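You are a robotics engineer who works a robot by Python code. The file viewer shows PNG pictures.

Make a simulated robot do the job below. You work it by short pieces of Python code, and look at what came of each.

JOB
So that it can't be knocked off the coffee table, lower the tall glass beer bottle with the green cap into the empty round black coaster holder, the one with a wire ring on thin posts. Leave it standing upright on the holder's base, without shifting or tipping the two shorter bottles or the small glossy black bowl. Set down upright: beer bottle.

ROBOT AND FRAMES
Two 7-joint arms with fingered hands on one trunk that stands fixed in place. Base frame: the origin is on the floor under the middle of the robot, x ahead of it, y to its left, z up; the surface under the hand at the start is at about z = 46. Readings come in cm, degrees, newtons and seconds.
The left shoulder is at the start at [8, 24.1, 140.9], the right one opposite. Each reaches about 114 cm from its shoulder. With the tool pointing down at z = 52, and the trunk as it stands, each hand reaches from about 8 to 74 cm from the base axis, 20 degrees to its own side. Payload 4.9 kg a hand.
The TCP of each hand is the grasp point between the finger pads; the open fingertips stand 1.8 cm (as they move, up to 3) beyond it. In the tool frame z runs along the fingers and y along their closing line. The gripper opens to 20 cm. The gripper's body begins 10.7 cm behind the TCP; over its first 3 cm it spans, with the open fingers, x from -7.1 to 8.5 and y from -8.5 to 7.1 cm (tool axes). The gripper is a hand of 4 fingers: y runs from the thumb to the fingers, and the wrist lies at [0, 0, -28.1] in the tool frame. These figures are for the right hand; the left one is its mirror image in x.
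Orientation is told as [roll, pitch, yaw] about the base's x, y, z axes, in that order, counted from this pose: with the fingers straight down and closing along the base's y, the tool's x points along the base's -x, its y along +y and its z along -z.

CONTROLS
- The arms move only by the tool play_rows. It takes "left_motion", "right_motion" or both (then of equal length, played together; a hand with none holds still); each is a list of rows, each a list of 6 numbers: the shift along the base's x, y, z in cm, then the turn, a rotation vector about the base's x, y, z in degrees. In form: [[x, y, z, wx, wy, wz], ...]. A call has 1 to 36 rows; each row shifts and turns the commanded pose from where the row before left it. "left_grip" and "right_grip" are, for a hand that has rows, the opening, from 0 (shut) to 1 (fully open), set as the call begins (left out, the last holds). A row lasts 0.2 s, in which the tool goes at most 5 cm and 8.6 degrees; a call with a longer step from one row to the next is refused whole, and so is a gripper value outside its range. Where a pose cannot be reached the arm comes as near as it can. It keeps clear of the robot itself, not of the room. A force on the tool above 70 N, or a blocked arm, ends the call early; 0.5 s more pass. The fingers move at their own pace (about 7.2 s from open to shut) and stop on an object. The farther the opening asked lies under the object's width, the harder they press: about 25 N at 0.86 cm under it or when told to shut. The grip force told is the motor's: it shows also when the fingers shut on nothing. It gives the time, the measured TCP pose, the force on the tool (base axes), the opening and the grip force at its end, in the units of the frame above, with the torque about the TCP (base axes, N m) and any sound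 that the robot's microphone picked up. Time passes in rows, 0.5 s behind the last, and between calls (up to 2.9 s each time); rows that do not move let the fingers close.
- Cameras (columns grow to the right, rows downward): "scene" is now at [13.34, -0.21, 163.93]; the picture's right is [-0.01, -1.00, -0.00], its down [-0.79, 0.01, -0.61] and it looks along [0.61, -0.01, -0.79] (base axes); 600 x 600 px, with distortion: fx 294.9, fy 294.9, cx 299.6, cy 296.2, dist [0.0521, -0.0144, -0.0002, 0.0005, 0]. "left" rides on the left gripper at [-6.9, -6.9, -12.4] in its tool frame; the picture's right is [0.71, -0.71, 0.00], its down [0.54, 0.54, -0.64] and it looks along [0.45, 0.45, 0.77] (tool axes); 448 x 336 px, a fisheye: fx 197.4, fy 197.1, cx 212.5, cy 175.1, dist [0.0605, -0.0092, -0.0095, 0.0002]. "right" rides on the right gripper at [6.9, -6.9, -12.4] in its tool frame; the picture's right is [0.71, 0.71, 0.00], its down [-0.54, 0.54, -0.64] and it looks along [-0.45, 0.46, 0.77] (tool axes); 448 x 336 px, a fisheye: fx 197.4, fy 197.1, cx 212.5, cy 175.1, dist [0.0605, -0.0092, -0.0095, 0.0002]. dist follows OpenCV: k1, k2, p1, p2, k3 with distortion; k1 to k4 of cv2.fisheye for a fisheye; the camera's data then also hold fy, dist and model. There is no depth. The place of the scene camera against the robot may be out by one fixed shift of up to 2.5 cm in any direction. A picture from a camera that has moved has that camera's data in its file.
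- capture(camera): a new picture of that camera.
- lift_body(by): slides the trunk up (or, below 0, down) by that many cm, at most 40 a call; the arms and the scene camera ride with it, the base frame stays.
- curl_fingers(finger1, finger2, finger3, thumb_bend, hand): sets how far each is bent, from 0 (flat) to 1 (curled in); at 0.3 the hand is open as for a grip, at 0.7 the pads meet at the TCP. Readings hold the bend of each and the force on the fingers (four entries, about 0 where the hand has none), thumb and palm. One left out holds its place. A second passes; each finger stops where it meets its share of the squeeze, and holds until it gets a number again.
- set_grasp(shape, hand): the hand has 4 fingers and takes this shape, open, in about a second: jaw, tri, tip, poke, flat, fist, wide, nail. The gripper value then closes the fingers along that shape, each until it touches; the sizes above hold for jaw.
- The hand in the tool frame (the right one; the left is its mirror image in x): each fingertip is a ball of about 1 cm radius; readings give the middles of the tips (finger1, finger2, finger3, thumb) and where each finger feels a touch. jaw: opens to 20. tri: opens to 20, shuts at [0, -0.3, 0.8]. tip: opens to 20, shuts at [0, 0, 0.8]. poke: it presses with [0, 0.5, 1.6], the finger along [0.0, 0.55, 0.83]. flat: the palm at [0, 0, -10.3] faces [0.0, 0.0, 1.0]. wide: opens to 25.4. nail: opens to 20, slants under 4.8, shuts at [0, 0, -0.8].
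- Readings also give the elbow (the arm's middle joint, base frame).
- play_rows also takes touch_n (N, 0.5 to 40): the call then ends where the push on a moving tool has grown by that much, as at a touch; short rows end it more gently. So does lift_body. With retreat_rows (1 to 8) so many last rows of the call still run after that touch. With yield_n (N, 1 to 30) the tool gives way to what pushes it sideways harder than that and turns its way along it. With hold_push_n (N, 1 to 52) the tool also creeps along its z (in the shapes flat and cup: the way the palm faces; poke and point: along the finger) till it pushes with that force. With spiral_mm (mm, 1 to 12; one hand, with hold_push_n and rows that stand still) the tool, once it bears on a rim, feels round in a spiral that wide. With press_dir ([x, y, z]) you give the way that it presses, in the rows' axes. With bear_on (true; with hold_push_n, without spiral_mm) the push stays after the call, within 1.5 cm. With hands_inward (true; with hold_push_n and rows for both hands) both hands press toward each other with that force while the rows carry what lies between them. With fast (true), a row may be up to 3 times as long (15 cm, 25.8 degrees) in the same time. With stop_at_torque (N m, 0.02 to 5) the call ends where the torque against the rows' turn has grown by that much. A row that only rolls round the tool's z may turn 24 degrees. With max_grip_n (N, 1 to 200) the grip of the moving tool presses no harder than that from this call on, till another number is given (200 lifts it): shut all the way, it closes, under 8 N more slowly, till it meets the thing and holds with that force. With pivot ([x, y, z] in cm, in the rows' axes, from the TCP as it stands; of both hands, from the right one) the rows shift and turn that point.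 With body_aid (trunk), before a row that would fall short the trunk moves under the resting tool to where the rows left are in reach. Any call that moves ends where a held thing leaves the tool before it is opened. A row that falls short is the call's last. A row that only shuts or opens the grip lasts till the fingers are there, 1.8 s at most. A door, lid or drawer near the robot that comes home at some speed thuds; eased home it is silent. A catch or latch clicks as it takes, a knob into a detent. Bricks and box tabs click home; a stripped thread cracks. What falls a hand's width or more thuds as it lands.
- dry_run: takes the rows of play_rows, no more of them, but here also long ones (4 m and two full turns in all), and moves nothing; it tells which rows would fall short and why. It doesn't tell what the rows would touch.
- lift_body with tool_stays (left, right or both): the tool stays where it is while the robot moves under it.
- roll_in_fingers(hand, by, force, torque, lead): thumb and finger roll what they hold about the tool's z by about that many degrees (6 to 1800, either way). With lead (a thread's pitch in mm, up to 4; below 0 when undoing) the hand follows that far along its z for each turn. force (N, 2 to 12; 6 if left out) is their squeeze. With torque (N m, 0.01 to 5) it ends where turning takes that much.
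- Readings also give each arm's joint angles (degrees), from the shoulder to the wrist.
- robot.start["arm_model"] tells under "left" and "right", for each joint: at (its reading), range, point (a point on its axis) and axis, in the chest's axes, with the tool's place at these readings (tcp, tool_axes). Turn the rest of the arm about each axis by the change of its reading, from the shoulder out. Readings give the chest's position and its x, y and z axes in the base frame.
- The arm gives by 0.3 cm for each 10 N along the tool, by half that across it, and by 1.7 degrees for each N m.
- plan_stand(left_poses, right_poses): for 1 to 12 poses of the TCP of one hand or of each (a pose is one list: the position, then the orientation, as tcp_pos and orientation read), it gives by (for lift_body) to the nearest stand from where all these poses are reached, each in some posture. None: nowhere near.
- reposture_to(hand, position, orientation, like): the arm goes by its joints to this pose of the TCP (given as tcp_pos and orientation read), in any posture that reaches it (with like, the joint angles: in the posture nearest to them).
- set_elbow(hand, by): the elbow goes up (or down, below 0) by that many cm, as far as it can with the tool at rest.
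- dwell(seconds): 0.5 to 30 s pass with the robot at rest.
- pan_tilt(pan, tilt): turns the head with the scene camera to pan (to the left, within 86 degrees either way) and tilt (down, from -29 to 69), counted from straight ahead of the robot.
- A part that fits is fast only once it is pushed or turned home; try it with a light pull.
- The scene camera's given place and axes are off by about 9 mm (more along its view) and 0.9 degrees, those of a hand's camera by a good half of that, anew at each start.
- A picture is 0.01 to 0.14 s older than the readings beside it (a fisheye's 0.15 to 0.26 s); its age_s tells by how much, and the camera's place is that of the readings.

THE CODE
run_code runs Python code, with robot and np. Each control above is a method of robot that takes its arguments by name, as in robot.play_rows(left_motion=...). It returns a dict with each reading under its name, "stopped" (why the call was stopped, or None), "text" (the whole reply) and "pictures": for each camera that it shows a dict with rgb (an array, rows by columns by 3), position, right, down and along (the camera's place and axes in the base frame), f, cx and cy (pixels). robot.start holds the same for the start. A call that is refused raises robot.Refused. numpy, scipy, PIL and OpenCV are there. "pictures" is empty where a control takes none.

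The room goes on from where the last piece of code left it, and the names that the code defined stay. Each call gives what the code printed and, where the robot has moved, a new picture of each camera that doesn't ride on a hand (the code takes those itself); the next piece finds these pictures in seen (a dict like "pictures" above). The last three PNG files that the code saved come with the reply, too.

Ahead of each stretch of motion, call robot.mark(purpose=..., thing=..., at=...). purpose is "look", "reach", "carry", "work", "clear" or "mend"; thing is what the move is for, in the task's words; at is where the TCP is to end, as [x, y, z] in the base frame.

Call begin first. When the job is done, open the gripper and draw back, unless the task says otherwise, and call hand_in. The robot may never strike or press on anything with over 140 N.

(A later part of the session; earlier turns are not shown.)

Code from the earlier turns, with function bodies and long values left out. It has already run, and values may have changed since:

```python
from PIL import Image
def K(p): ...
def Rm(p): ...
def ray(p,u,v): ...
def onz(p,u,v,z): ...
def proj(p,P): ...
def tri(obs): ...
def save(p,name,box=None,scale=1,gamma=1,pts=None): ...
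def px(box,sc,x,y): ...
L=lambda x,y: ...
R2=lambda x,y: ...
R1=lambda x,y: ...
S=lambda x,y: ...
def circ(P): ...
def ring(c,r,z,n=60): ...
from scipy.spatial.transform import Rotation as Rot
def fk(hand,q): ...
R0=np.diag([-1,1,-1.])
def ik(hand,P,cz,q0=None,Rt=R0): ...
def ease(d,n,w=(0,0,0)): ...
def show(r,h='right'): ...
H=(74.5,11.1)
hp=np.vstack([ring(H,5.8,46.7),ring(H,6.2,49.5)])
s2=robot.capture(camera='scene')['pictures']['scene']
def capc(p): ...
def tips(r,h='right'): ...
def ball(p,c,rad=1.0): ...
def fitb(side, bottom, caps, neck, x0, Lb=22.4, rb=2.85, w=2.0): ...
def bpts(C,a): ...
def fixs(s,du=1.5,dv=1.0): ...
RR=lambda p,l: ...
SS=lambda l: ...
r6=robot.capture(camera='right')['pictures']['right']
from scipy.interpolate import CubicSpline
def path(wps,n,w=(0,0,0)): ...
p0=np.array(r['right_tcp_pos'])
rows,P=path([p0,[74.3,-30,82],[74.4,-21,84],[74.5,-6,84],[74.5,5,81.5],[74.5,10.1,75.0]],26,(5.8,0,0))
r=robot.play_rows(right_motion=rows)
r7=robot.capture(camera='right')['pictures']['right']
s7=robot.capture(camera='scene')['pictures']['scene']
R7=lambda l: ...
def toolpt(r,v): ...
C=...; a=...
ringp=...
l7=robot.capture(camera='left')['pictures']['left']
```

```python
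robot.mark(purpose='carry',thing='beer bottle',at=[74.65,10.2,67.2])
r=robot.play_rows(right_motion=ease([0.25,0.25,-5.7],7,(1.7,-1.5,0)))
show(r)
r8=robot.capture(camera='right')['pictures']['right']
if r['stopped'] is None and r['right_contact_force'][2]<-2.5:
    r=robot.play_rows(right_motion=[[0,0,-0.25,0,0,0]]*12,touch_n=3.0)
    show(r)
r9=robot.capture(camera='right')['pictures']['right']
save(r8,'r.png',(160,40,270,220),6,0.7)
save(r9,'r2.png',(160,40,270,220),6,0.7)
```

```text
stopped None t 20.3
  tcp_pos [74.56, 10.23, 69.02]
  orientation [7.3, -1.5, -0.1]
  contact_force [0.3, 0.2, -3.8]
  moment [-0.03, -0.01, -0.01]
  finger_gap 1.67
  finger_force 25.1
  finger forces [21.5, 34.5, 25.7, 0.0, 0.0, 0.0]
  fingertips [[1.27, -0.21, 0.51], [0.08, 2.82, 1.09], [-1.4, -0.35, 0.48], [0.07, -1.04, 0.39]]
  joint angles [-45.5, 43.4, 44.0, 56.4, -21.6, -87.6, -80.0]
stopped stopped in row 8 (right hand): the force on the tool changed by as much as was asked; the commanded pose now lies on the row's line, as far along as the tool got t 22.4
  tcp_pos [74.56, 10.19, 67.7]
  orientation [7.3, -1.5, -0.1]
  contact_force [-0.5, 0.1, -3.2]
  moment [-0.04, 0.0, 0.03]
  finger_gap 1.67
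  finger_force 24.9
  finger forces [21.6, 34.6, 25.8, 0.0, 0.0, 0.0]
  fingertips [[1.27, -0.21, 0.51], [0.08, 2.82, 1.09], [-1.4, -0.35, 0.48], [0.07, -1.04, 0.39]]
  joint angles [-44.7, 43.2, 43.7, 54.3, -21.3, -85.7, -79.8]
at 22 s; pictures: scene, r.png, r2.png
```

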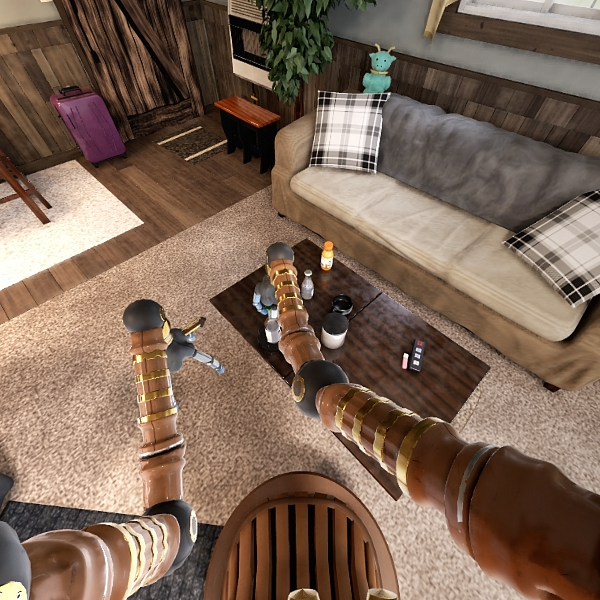

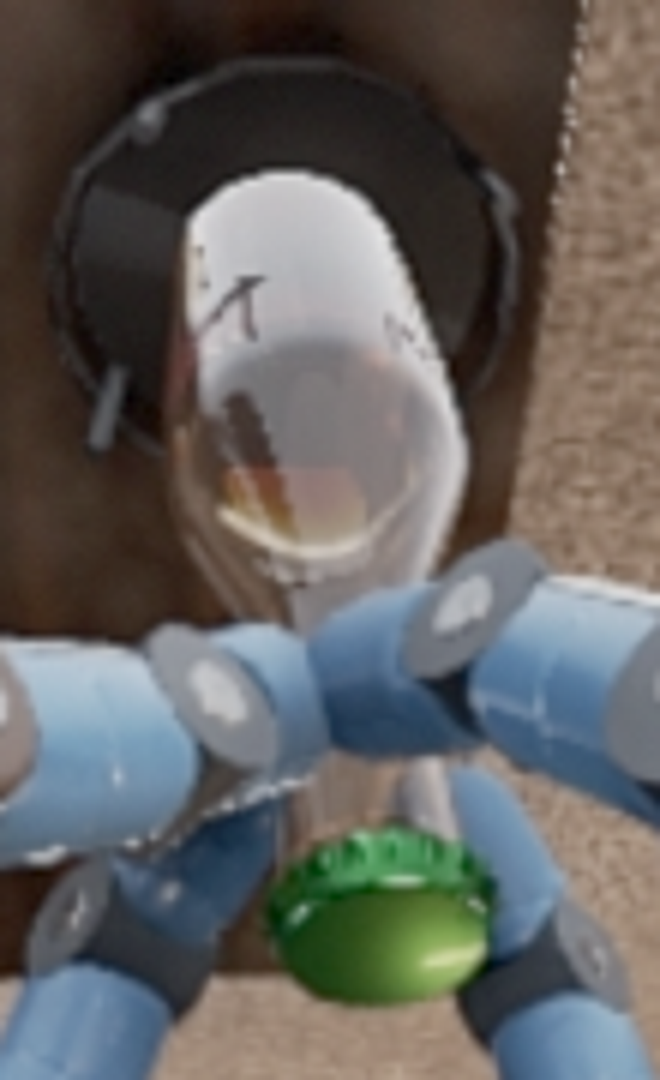

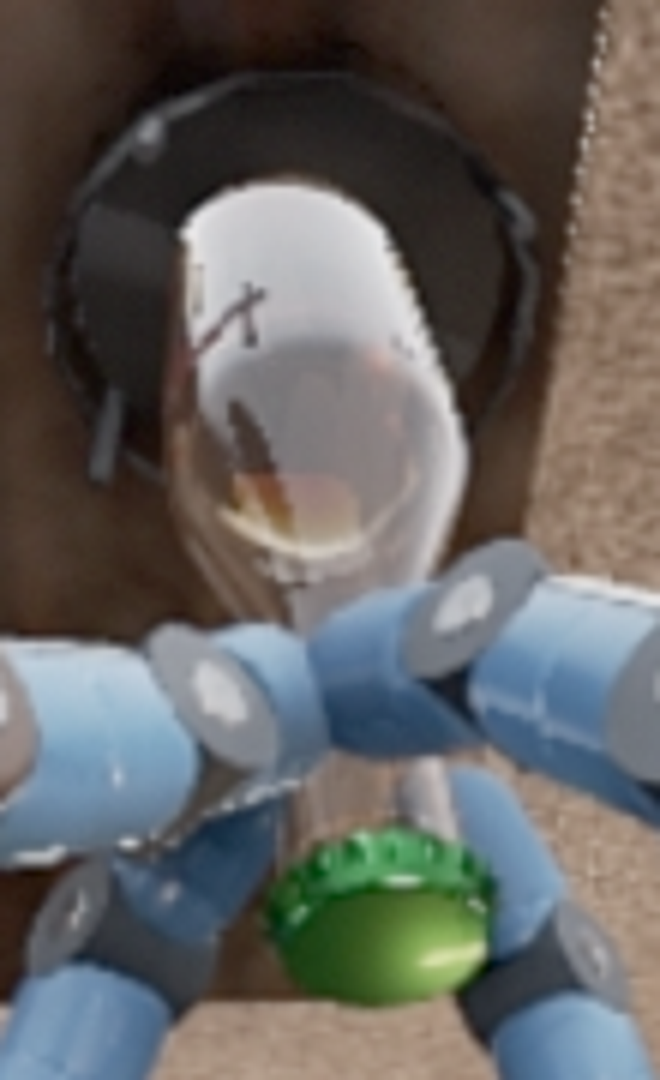

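```python
r=robot.play_rows(right_motion=[[0,0,-0.13,0,0,0],[0]*6,[0]*6])
show(r);print(r.get('right_mean force'))
r10=robot.capture(camera='right')['pictures']['right']
s10=robot.capture(camera='scene')['pictures']['scene']
N=toolpt(r,[-0.03,0.87,0.75]);print(N)
up=np.array([0,0,1.])
save(r10,'r.png',(160,40,270,220),6,0.7,bpts(N+up*2.5,up))
save(s10,'s.png',(240,290,300,360),13,0.7)
```

```text
stopped None t 23.2
  tcp_pos [74.52, 10.25, 67.75]
  orientation [7.3, -1.5, -0.1]
  contact_force [0.5, -0.4, 0.5]
  moment [-0.03, 0.0, -0.01]
  finger_gap 1.67
  finger_force 24.9
  finger forces [21.9, 34.6, 26.7, 0.1, 0.0, 0.1]
  fingertips [[1.27, -0.21, 0.51], [0.08, 2.82, 1.09], [-1.4, -0.35, 0.48], [0.07, -1.04, 0.39]]
  joint angles [-44.8, 43.1, 43.7, 54.5, -21.2, -85.7, -79.7]
[0.02, -0.43, -0.72]
[74.57 11.21 67.12]
at 23 s; pictures: scene, r.png, s.png
```

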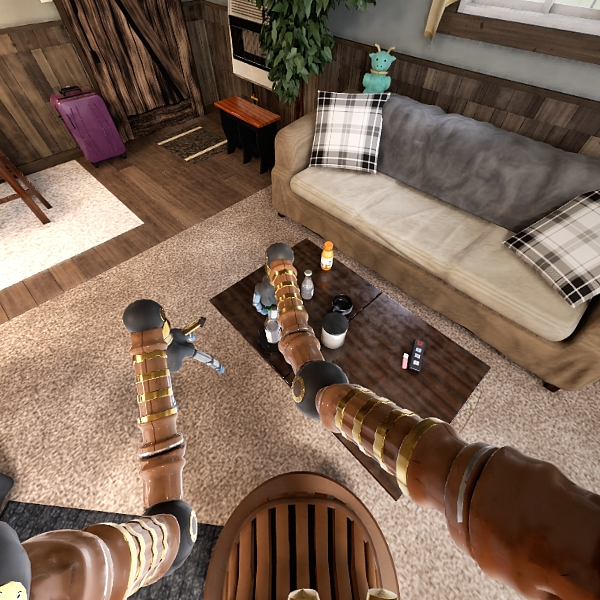

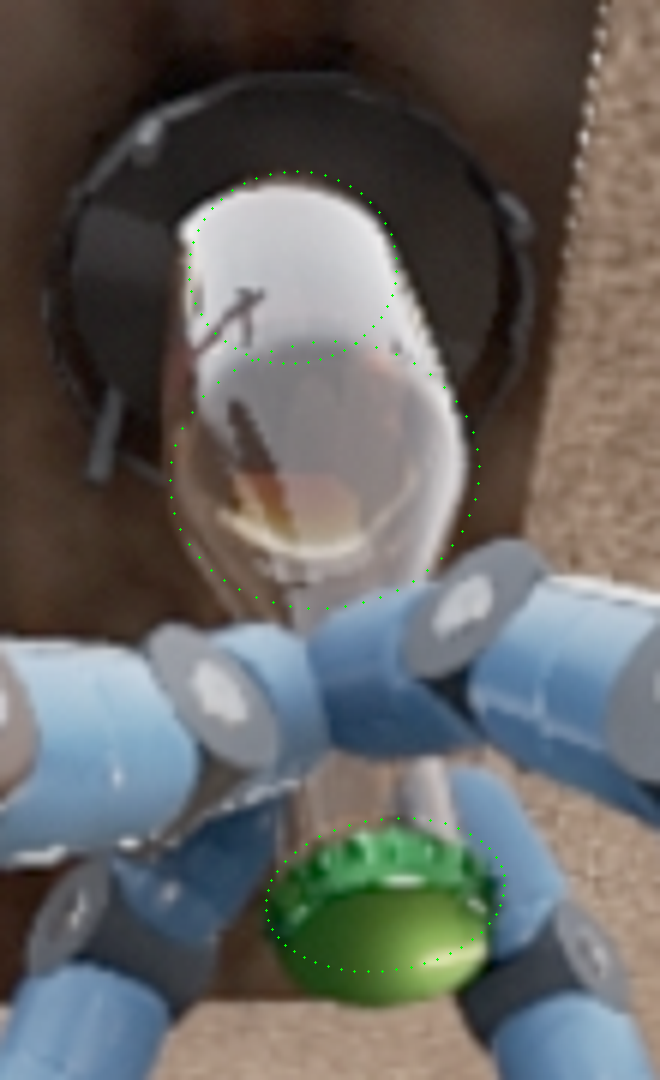

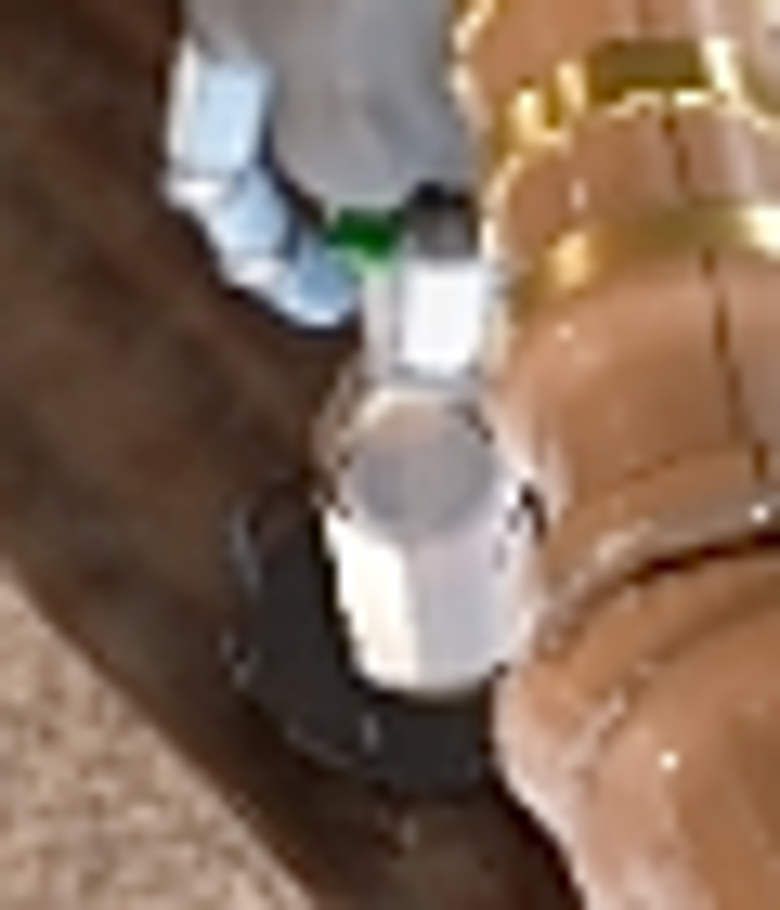

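```python
robot.mark(purpose='clear',thing='beer bottle',at=[66,-6,86])
r=robot.play_rows(right_motion=[[0]*6]*3,right_grip=0.45)
show(r)
r11=robot.capture(camera='right')['pictures']['right']
save(r11,'r.png',None,2,0.7)
```

```text
stopped None t 26.2
  tcp_pos [74.52, 10.21, 67.74]
  orientation [7.3, -1.5, -0.1]
  contact_force [0.7, 0.4, -0.1]
  moment [0.04, 0.01, -0.02]
  finger_gap 8.97
  finger_force 0.0
  finger forces [0.1, 0.1, 0.1, 0.0, 0.1, 0.0]
  fingertips [[5.34, 0.01, 0.84], [-0.03, 5.54, 0.85], [-5.49, -0.06, 0.8], [-0.01, -5.47, 0.81]]
  joint angles [-44.8, 43.1, 43.7, 54.5, -21.2, -85.7, -79.8]
at 26 s; pictures: scene, r.png
```

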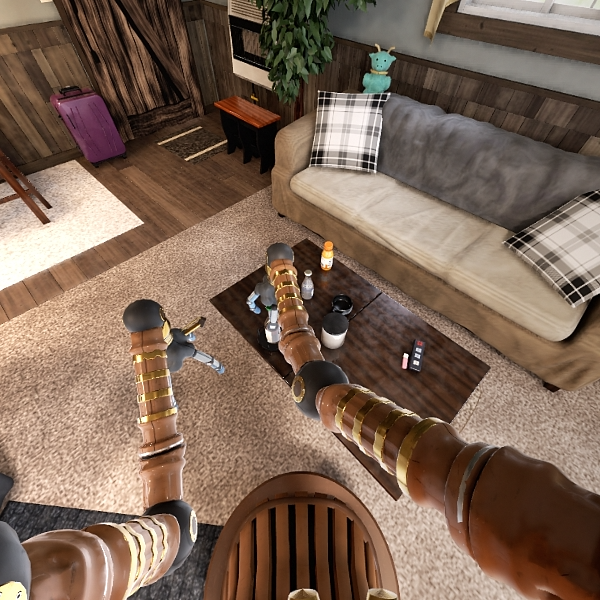

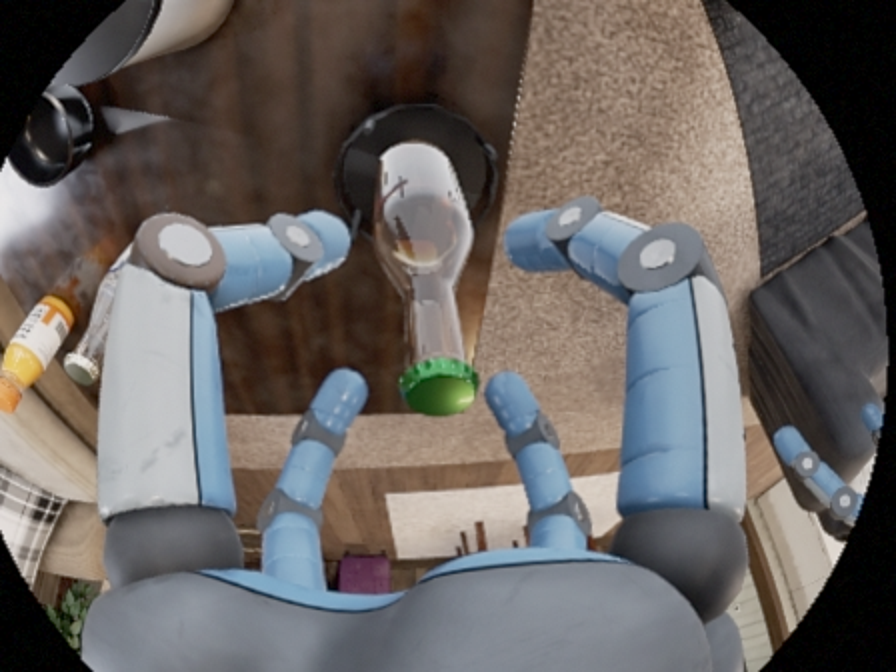

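```python
robot.mark(purpose='clear',thing='beer bottle',at=[69,-12,82])
p0=np.array(r['right_tcp_pos'])
rows,P=path([p0,p0+[0,0,4],p0+[-0.2,-0.7,8],[72.8,3.5,80.5],[69,-12,82]],16,(-7.3,1.5,0))
print(P[:9])
dr=robot.dry_run(right_motion=rows)['text'];print(dr)
if dr.startswith('every row'):
    r=robot.play_rows(right_motion=rows,right_grip=1.0)
    show(r)
r12=robot.capture(camera='right')['pictures']['right']
s12=robot.capture(camera='scene')['pictures']['scene']
save(r12,'r.png',None,2,0.7)
box=(235,230,445,385)
save(s2,'a.png',box,4,0.7);save(s12,'b.png',box,4,0.7)
Image.fromarray(np.vstack([np.array(Image.open('a.png')),np.array(Image.open('b.png'))])).save('cmp.png')
import os;os.remove('a.png');os.remove('b.png')
save(s12,'s.png',(240,295,300,360),13,0.6)
```

```text
[[74.52 10.21 67.74]
 [74.52 10.22 68.04]
 [74.53 10.23 68.94]
 [74.53 10.24 70.42]
 [74.51 10.18 72.43]
 [74.4   9.82 74.84]
 [74.08  8.6  77.19]
 [73.51  6.33 79.12]
 [72.78  3.43 80.53]]
every row is in reach
right fingertips at the last pose, as now bent (base frame): [[63.6, -12.0, 81.0], [69.0, -6.5, 81.0], [74.5, -12.0, 81.0], [69.1, -17.5, 81.0]]
stopped None t 29.7
  tcp_pos [69.01, -11.95, 81.71]
  orientation [0.2, -0.1, 0.2]
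  contact_force [-1.4, 0.5, 0.7]
  moment [0.01, -0.01, -0.04]
  finger_gap 19.94
  finger_force 0.0
  finger forces [0.0, 0.0, 0.0, 0.0, 0.0, 0.0]
  fingertips [[10.96, -0.06, 0.83], [0.04, 10.99, 0.78], [-11.03, 0.02, 0.79], [0.02, -10.92, 0.79]]
  joint angles [-43.5, 34.4, 46.7, 93.1, -26.7, -115.5, -100.2]
at 30 s; pictures: scene, r.png, cmp.png, s.png
```

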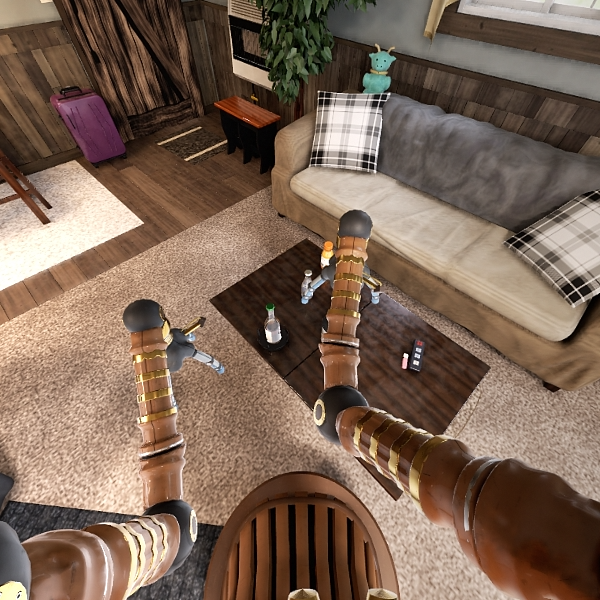

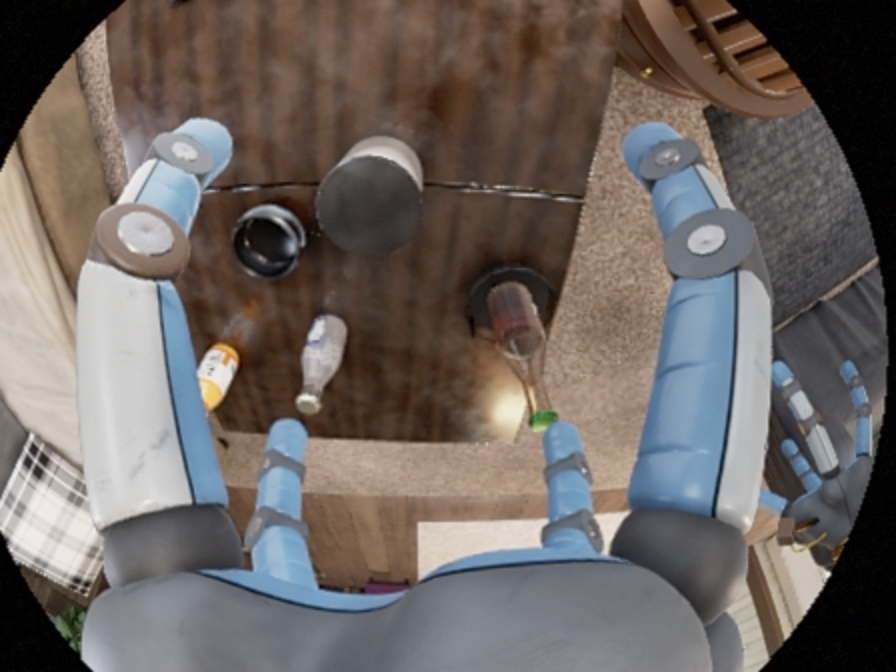

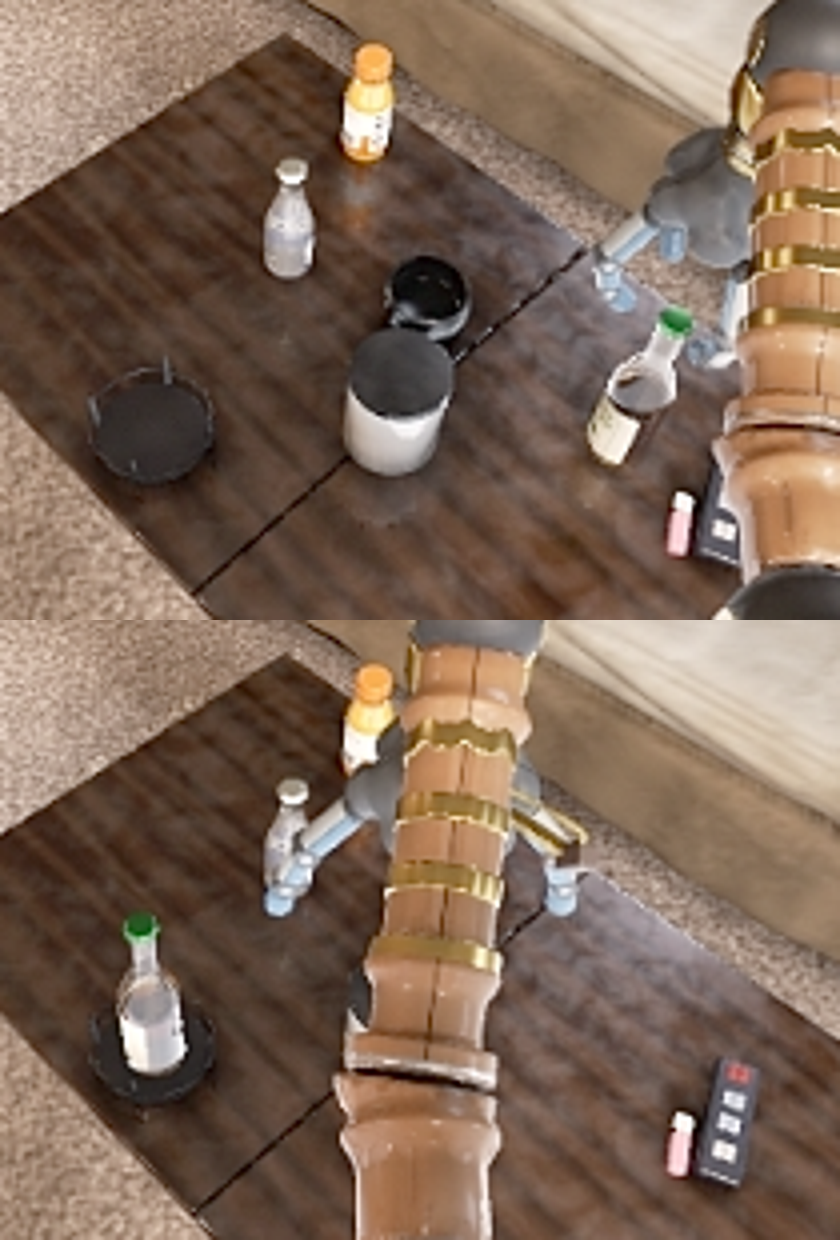

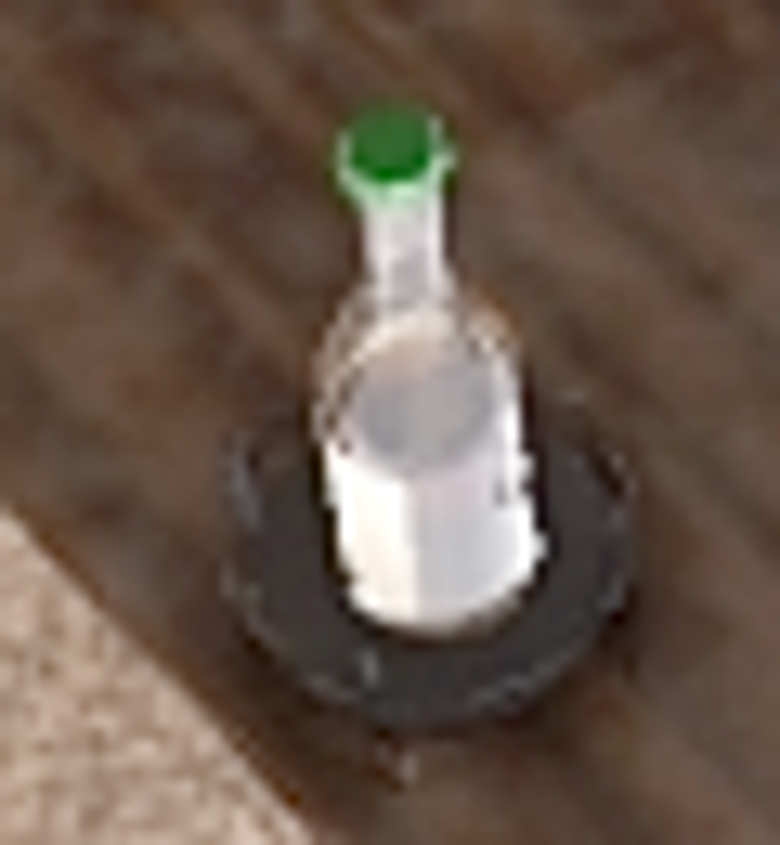

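Request:
hand_in()

```text
Handed in.
```

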